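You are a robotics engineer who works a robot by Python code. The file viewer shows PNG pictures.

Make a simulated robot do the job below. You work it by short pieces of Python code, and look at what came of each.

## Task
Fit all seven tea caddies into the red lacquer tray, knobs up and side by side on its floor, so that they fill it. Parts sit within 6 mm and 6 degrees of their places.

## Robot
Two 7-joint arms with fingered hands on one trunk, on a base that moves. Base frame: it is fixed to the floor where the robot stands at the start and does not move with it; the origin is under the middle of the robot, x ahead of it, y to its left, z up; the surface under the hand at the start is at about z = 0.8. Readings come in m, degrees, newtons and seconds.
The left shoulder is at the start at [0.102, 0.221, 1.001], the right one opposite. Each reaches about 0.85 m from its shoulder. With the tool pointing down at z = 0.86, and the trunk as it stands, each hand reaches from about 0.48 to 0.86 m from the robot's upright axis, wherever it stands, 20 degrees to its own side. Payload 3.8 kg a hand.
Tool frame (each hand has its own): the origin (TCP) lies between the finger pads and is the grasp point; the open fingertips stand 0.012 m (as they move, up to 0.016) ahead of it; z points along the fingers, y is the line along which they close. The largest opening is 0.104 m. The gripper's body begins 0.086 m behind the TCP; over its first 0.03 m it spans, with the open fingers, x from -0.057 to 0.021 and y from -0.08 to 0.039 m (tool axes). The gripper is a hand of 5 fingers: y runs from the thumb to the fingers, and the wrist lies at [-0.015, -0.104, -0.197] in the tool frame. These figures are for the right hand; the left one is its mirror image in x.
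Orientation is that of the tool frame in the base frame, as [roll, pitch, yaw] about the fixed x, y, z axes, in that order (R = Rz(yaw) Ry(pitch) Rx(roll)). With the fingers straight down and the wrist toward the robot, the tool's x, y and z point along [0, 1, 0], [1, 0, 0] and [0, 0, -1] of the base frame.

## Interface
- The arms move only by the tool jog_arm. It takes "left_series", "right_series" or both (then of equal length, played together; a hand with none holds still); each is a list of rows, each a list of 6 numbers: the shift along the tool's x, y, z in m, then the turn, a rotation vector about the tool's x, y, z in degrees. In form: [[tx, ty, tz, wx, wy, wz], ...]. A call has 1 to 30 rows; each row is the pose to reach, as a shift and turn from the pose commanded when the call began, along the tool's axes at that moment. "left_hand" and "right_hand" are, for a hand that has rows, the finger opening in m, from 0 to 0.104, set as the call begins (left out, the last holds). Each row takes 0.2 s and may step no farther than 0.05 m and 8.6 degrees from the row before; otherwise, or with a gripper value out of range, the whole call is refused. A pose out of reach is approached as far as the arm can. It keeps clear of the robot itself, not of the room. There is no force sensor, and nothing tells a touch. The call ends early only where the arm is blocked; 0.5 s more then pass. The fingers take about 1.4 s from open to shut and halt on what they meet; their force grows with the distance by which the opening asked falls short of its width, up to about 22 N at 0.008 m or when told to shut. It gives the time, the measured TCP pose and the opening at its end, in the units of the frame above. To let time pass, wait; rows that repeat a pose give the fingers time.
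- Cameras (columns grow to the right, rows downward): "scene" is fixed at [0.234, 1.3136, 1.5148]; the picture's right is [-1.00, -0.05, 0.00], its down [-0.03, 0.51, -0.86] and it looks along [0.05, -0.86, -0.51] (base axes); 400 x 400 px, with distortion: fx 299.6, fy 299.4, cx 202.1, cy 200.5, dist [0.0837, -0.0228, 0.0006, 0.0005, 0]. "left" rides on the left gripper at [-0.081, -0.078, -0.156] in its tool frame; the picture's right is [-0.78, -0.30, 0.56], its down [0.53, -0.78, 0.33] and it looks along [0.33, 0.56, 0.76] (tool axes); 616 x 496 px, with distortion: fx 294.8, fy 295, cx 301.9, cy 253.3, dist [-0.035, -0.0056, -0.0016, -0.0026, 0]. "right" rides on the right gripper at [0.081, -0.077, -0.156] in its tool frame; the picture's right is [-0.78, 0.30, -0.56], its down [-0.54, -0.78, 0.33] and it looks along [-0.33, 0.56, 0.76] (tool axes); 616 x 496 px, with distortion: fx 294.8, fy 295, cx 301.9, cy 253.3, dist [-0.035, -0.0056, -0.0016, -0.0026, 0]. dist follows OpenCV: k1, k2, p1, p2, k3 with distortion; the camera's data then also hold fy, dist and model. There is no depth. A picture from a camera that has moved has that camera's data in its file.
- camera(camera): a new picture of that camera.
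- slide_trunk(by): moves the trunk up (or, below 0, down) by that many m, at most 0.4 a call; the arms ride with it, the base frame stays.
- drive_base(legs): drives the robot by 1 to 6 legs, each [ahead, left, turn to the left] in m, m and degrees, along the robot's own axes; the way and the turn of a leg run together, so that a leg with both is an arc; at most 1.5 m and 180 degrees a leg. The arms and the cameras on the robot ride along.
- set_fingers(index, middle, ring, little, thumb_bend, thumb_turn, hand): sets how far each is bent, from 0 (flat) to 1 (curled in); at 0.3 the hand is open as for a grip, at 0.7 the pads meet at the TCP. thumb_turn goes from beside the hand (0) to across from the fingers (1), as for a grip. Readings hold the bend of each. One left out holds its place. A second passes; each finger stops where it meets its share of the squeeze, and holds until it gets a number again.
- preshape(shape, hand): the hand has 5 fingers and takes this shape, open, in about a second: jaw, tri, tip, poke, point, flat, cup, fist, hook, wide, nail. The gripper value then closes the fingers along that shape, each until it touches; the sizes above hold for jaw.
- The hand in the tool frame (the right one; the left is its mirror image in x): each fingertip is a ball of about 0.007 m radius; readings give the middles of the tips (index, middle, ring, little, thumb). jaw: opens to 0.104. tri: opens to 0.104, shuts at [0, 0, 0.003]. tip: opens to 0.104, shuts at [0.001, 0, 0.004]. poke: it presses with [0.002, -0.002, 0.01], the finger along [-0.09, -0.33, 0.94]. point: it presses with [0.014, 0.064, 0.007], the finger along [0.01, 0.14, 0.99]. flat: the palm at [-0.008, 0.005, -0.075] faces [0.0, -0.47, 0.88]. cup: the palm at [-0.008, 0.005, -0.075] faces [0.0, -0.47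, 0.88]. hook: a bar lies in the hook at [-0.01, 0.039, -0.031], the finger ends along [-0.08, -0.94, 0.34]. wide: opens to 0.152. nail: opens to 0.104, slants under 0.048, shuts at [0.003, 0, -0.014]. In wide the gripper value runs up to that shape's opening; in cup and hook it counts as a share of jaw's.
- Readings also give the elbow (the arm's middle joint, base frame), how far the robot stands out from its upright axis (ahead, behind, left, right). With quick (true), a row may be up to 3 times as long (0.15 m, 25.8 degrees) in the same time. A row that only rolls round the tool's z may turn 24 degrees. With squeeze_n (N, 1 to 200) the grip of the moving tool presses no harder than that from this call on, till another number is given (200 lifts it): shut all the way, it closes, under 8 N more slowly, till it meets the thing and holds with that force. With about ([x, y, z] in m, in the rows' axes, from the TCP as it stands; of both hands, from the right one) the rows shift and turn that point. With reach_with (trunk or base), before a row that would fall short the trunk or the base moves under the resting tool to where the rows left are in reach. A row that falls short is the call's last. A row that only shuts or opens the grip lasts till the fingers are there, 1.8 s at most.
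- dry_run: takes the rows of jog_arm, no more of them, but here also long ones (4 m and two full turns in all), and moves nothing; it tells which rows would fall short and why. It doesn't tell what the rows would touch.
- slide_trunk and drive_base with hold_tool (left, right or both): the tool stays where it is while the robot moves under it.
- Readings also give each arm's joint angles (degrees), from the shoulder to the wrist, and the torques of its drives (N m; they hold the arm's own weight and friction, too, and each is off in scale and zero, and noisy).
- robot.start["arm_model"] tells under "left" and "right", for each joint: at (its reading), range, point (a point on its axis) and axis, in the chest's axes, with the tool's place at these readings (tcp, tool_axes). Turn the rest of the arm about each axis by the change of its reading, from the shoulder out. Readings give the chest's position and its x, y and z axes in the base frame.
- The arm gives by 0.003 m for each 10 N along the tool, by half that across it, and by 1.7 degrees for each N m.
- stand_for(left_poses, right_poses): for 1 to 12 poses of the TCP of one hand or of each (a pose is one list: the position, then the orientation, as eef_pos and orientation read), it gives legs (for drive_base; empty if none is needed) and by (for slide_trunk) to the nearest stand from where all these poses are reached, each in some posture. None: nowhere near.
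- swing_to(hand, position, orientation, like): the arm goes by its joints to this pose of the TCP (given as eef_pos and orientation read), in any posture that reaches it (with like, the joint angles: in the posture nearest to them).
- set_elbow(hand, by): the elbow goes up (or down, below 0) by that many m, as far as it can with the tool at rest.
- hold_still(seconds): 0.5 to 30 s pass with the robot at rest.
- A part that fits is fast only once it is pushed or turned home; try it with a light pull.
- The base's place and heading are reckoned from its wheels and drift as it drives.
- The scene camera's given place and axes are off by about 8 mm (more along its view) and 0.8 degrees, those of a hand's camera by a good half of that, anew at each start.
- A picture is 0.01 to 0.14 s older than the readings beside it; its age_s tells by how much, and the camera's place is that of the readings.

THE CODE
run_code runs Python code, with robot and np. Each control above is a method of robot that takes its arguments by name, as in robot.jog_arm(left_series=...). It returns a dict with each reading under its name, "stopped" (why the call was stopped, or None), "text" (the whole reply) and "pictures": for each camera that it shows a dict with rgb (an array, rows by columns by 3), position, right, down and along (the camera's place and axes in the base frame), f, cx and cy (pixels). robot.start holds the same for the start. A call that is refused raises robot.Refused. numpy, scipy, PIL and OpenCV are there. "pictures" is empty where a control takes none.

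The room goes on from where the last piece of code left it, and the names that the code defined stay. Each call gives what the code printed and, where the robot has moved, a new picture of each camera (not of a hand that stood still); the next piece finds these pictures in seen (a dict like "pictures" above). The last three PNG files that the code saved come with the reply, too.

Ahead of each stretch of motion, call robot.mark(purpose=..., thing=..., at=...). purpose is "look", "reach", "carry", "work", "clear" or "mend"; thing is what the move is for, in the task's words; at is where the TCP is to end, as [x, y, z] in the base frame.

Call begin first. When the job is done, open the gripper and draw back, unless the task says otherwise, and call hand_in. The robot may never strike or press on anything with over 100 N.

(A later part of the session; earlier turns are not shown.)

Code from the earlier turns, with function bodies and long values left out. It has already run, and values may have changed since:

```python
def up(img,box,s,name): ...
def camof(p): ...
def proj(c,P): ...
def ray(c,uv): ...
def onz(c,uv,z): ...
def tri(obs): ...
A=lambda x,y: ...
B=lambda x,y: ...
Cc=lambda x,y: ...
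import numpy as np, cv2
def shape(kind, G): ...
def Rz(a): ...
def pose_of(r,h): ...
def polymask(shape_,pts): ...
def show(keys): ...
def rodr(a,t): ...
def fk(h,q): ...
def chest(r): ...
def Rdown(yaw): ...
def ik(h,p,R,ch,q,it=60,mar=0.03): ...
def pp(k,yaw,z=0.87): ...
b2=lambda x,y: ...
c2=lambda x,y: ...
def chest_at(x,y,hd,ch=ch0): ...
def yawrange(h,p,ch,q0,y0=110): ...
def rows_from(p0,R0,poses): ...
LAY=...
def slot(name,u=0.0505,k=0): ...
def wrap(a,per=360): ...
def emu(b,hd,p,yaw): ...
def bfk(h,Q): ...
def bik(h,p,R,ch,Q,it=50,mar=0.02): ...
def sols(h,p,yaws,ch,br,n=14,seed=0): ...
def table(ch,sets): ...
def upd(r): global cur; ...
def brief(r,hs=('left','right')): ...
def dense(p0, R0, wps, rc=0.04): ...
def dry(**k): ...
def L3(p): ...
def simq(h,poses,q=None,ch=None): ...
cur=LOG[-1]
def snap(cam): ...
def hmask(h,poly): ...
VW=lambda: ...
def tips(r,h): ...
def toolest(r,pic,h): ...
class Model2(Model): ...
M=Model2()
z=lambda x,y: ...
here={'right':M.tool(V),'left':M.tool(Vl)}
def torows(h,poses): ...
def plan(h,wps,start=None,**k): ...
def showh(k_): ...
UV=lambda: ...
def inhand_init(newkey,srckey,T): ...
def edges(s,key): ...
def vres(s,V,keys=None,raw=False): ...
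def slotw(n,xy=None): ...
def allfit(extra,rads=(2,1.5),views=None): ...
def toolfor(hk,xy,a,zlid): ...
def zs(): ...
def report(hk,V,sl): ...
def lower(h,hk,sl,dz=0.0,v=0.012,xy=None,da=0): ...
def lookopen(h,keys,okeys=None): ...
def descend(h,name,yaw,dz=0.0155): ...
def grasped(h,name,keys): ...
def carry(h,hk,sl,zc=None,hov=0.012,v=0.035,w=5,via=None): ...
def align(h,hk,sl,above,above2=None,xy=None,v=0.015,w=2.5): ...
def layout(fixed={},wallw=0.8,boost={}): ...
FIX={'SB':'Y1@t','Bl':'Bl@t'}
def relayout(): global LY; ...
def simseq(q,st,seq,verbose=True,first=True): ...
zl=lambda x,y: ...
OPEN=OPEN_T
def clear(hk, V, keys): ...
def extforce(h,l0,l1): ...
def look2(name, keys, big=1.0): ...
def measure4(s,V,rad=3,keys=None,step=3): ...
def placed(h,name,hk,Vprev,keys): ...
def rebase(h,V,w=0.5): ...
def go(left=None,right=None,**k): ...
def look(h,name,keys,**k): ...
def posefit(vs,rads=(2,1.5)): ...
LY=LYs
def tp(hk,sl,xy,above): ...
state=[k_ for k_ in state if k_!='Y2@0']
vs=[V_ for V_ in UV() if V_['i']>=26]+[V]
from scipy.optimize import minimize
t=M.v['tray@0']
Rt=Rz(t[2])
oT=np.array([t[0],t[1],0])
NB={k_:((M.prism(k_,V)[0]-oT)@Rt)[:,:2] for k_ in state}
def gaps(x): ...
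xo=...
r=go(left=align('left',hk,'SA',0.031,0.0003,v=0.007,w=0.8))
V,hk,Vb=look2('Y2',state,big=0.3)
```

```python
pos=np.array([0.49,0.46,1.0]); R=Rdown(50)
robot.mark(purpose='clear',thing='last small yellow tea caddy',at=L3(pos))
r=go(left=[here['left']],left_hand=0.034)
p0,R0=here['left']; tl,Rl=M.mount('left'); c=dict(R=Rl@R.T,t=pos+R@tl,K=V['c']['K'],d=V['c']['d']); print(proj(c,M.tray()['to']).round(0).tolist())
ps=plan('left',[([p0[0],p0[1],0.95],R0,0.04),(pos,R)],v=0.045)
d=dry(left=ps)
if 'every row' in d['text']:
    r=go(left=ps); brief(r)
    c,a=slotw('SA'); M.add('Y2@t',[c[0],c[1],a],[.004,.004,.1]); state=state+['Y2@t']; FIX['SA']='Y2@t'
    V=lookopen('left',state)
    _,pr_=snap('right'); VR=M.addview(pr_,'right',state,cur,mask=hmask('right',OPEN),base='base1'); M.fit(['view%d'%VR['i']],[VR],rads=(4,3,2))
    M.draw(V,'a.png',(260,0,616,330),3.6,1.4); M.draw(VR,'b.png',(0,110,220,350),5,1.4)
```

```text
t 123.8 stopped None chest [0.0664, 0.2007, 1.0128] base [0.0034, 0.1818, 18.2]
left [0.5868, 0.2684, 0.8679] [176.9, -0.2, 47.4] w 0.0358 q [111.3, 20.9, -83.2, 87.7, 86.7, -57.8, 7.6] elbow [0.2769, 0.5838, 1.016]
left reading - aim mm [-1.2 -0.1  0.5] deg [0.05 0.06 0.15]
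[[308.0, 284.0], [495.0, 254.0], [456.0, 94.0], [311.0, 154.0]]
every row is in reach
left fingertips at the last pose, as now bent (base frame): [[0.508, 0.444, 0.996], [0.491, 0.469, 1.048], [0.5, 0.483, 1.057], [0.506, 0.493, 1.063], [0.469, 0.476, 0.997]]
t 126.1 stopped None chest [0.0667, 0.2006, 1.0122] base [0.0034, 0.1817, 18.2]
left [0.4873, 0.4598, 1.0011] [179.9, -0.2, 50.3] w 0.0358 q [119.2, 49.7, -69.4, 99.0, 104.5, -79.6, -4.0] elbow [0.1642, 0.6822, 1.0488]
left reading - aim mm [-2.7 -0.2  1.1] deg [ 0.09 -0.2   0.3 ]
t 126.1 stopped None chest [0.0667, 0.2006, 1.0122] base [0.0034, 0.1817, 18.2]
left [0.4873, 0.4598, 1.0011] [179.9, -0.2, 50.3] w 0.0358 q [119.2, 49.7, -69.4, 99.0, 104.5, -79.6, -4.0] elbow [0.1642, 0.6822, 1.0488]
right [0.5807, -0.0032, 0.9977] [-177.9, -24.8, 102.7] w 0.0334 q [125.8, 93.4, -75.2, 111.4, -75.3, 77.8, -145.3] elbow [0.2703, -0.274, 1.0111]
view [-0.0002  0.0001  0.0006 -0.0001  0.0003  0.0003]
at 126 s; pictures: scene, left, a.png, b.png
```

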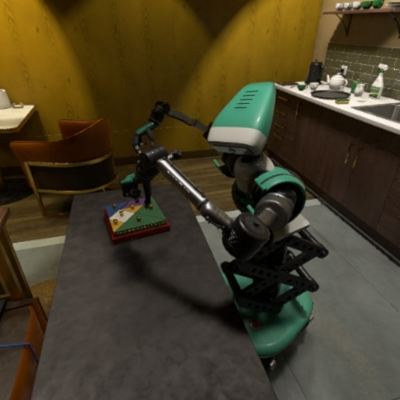

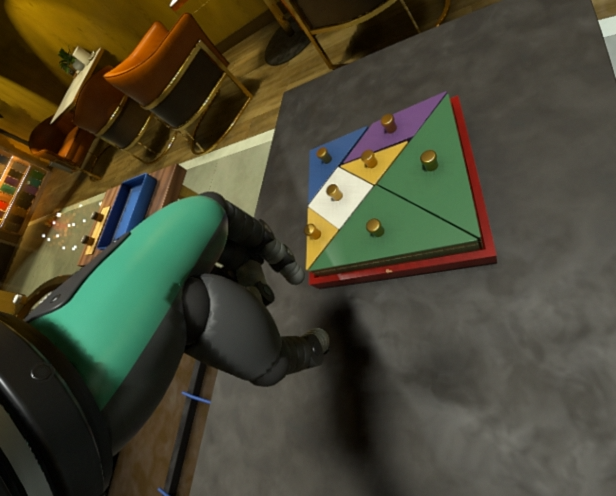

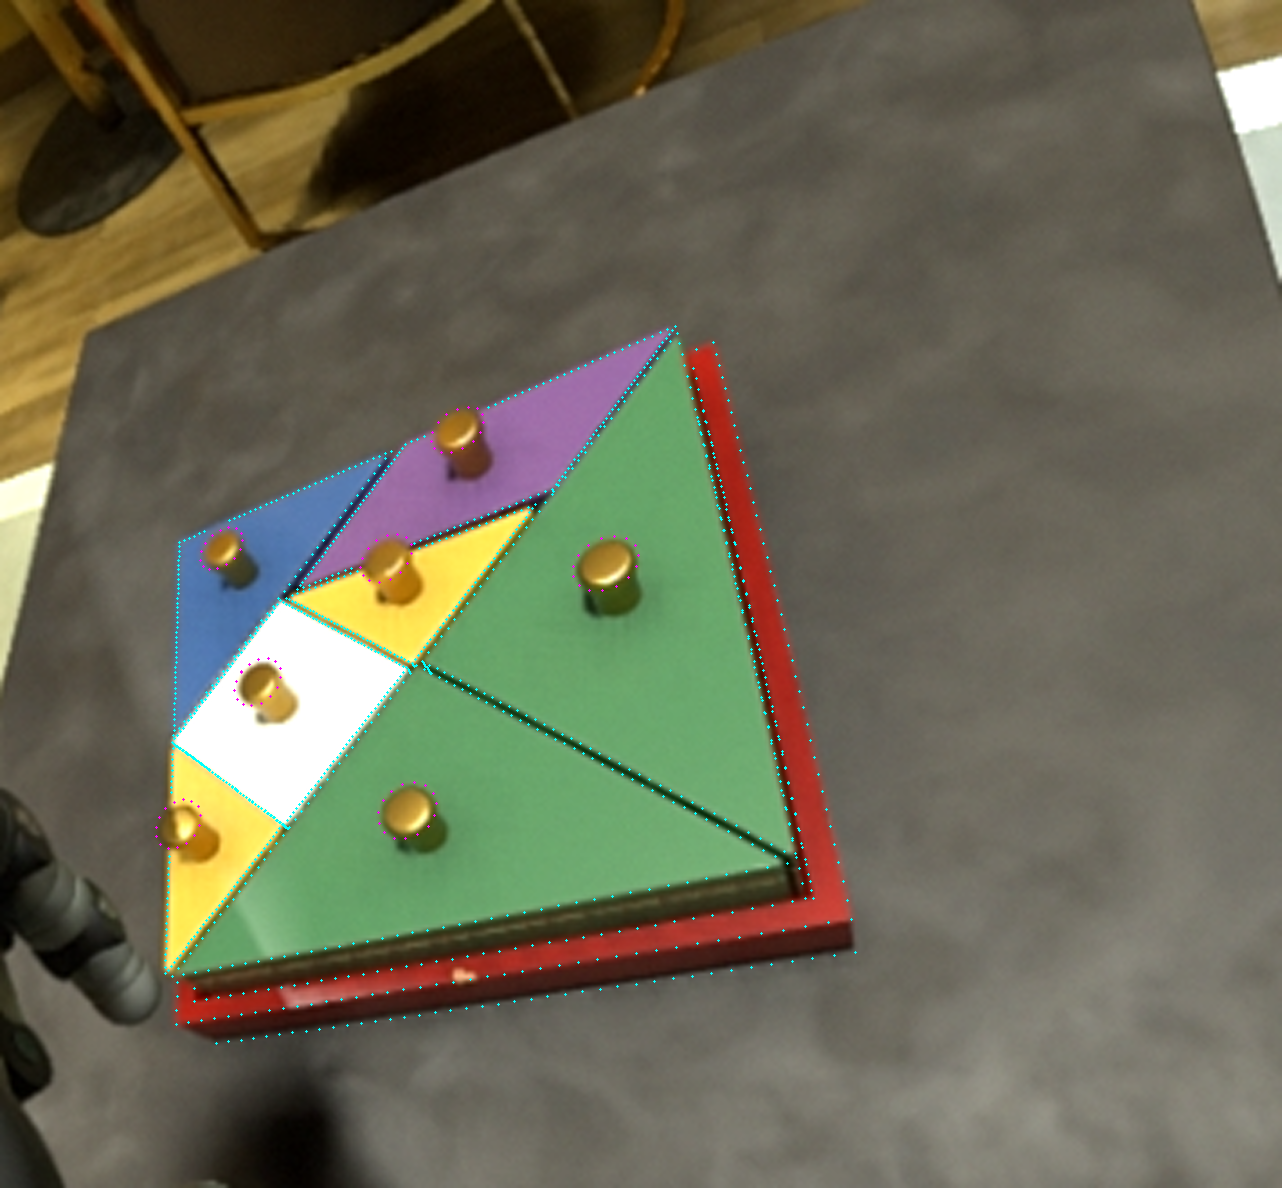

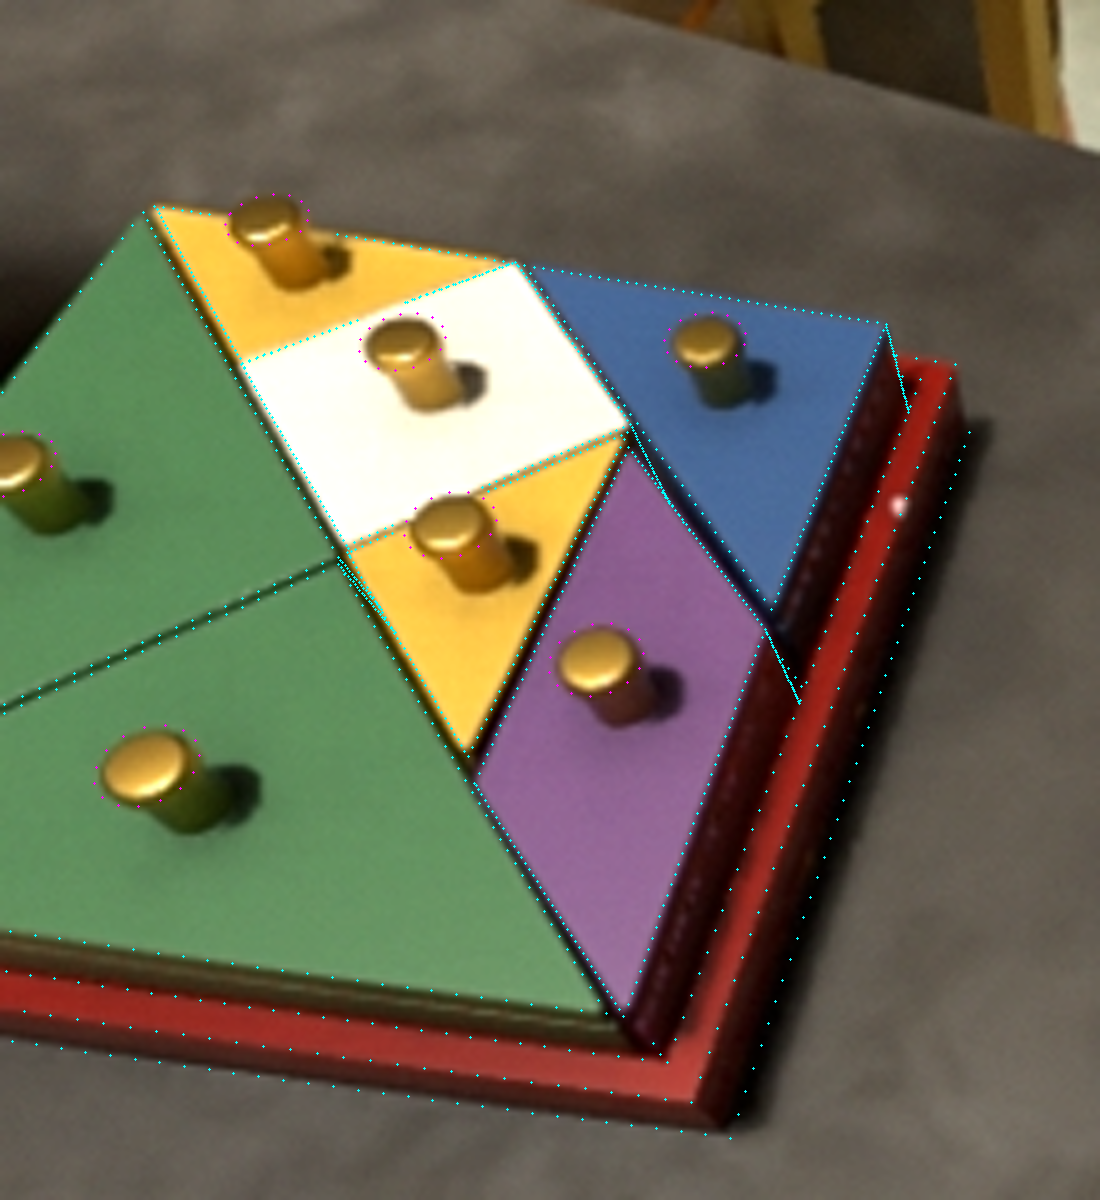

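```python
cl,cr=M.cam(V),M.cam(VR); t=M.v['tray@0']; Rt=Rz(t[2]); oT=np.array([t[0],t[1],0])
a_=lambda x,y:np.array([(x+.5)/3.6-.5+260,(y+.5)/3.6-.5]); b_=lambda x,y:np.array([(x+.5)/5-.5,(y+.5)/5-.5+110])
KN={'SB':((179,826),(265,217)),'W':((259,684),(402,341)),'Bl':((222,551),(706,340)),'SA':((387,559),(452,522)),'Pa':((458,429),(598,659)),'LA':((607,564),(148,767)),'LB':((408,811),(14,461))}
LAY['SA']=(LAY['SA'][0],0)
for n,(u1,u2) in KN.items():
    P,res=tri([(cl,a_(*u1)),(cr,b_(*u2))]); q=Rt.T@(P-oT); off=(q[:2]-np.array(LAY[n][0])*0.05)*1000
    v=M.v[FIX[n]]; o2=(Rt[:2,:2].T@(v[:2]-t[:2])-np.array(LAY[n][0])*0.05)*1000
    print(n,'knob off mm',off.round(1),'|%.1f|'%np.linalg.norm(off),'knob z %.4f'%P[2],'edge fit off',o2.round(1),'yaw %.1f'%wrap(np.degrees(v[2]-t[2])-LAY[n][1],{'W':90,'Pa':180}.get(n,360)))
P=onz(cr,[b_(466,748),b_(622,434),b_(349,552)],zs()['seat']); q=(P-oT)@Rt; print('last caddy corners',(q[:,:2]*1000).round(1).tolist(),'yaw',np.degrees(np.arctan2(*(q[1]-q[0])[[1,0]])).round(1))
```

```text
SB knob off mm [1.4 1.7] |2.2| knob z 0.8717 edge fit off [1.3 0.9] yaw -0.2
W knob off mm [2.2 2.7] |3.5| knob z 0.8711 edge fit off [2.1 2.2] yaw 0.0
Bl knob off mm [1.8 1.4] |2.3| knob z 0.8707 edge fit off [1.3 1.1] yaw 0.1
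SA knob off mm [1.5 2.3] |2.7| knob z 0.8715 edge fit off [1.3 2.3] yaw 0.1
Pa knob off mm [-3.  -0.1] |3.0| knob z 0.8717 edge fit off [-2.9  0.2] yaw 1.2
LA knob off mm [-1.5  1.3] |2.0| knob z 0.8712 edge fit off [-1.2  1.3] yaw 0.1
LB knob off mm [0.2 0.9] |0.9| knob z 0.8711 edge fit off [-0.4  1.3] yaw 0.0
last caddy corners [[-45.0, -46.0], [48.6, -46.0], [1.4, 0.6]] yaw 0.0
at 126 s; pictures: none, as the robot has not moved
```

Request:
hand_in()

```text
Handed in.
```

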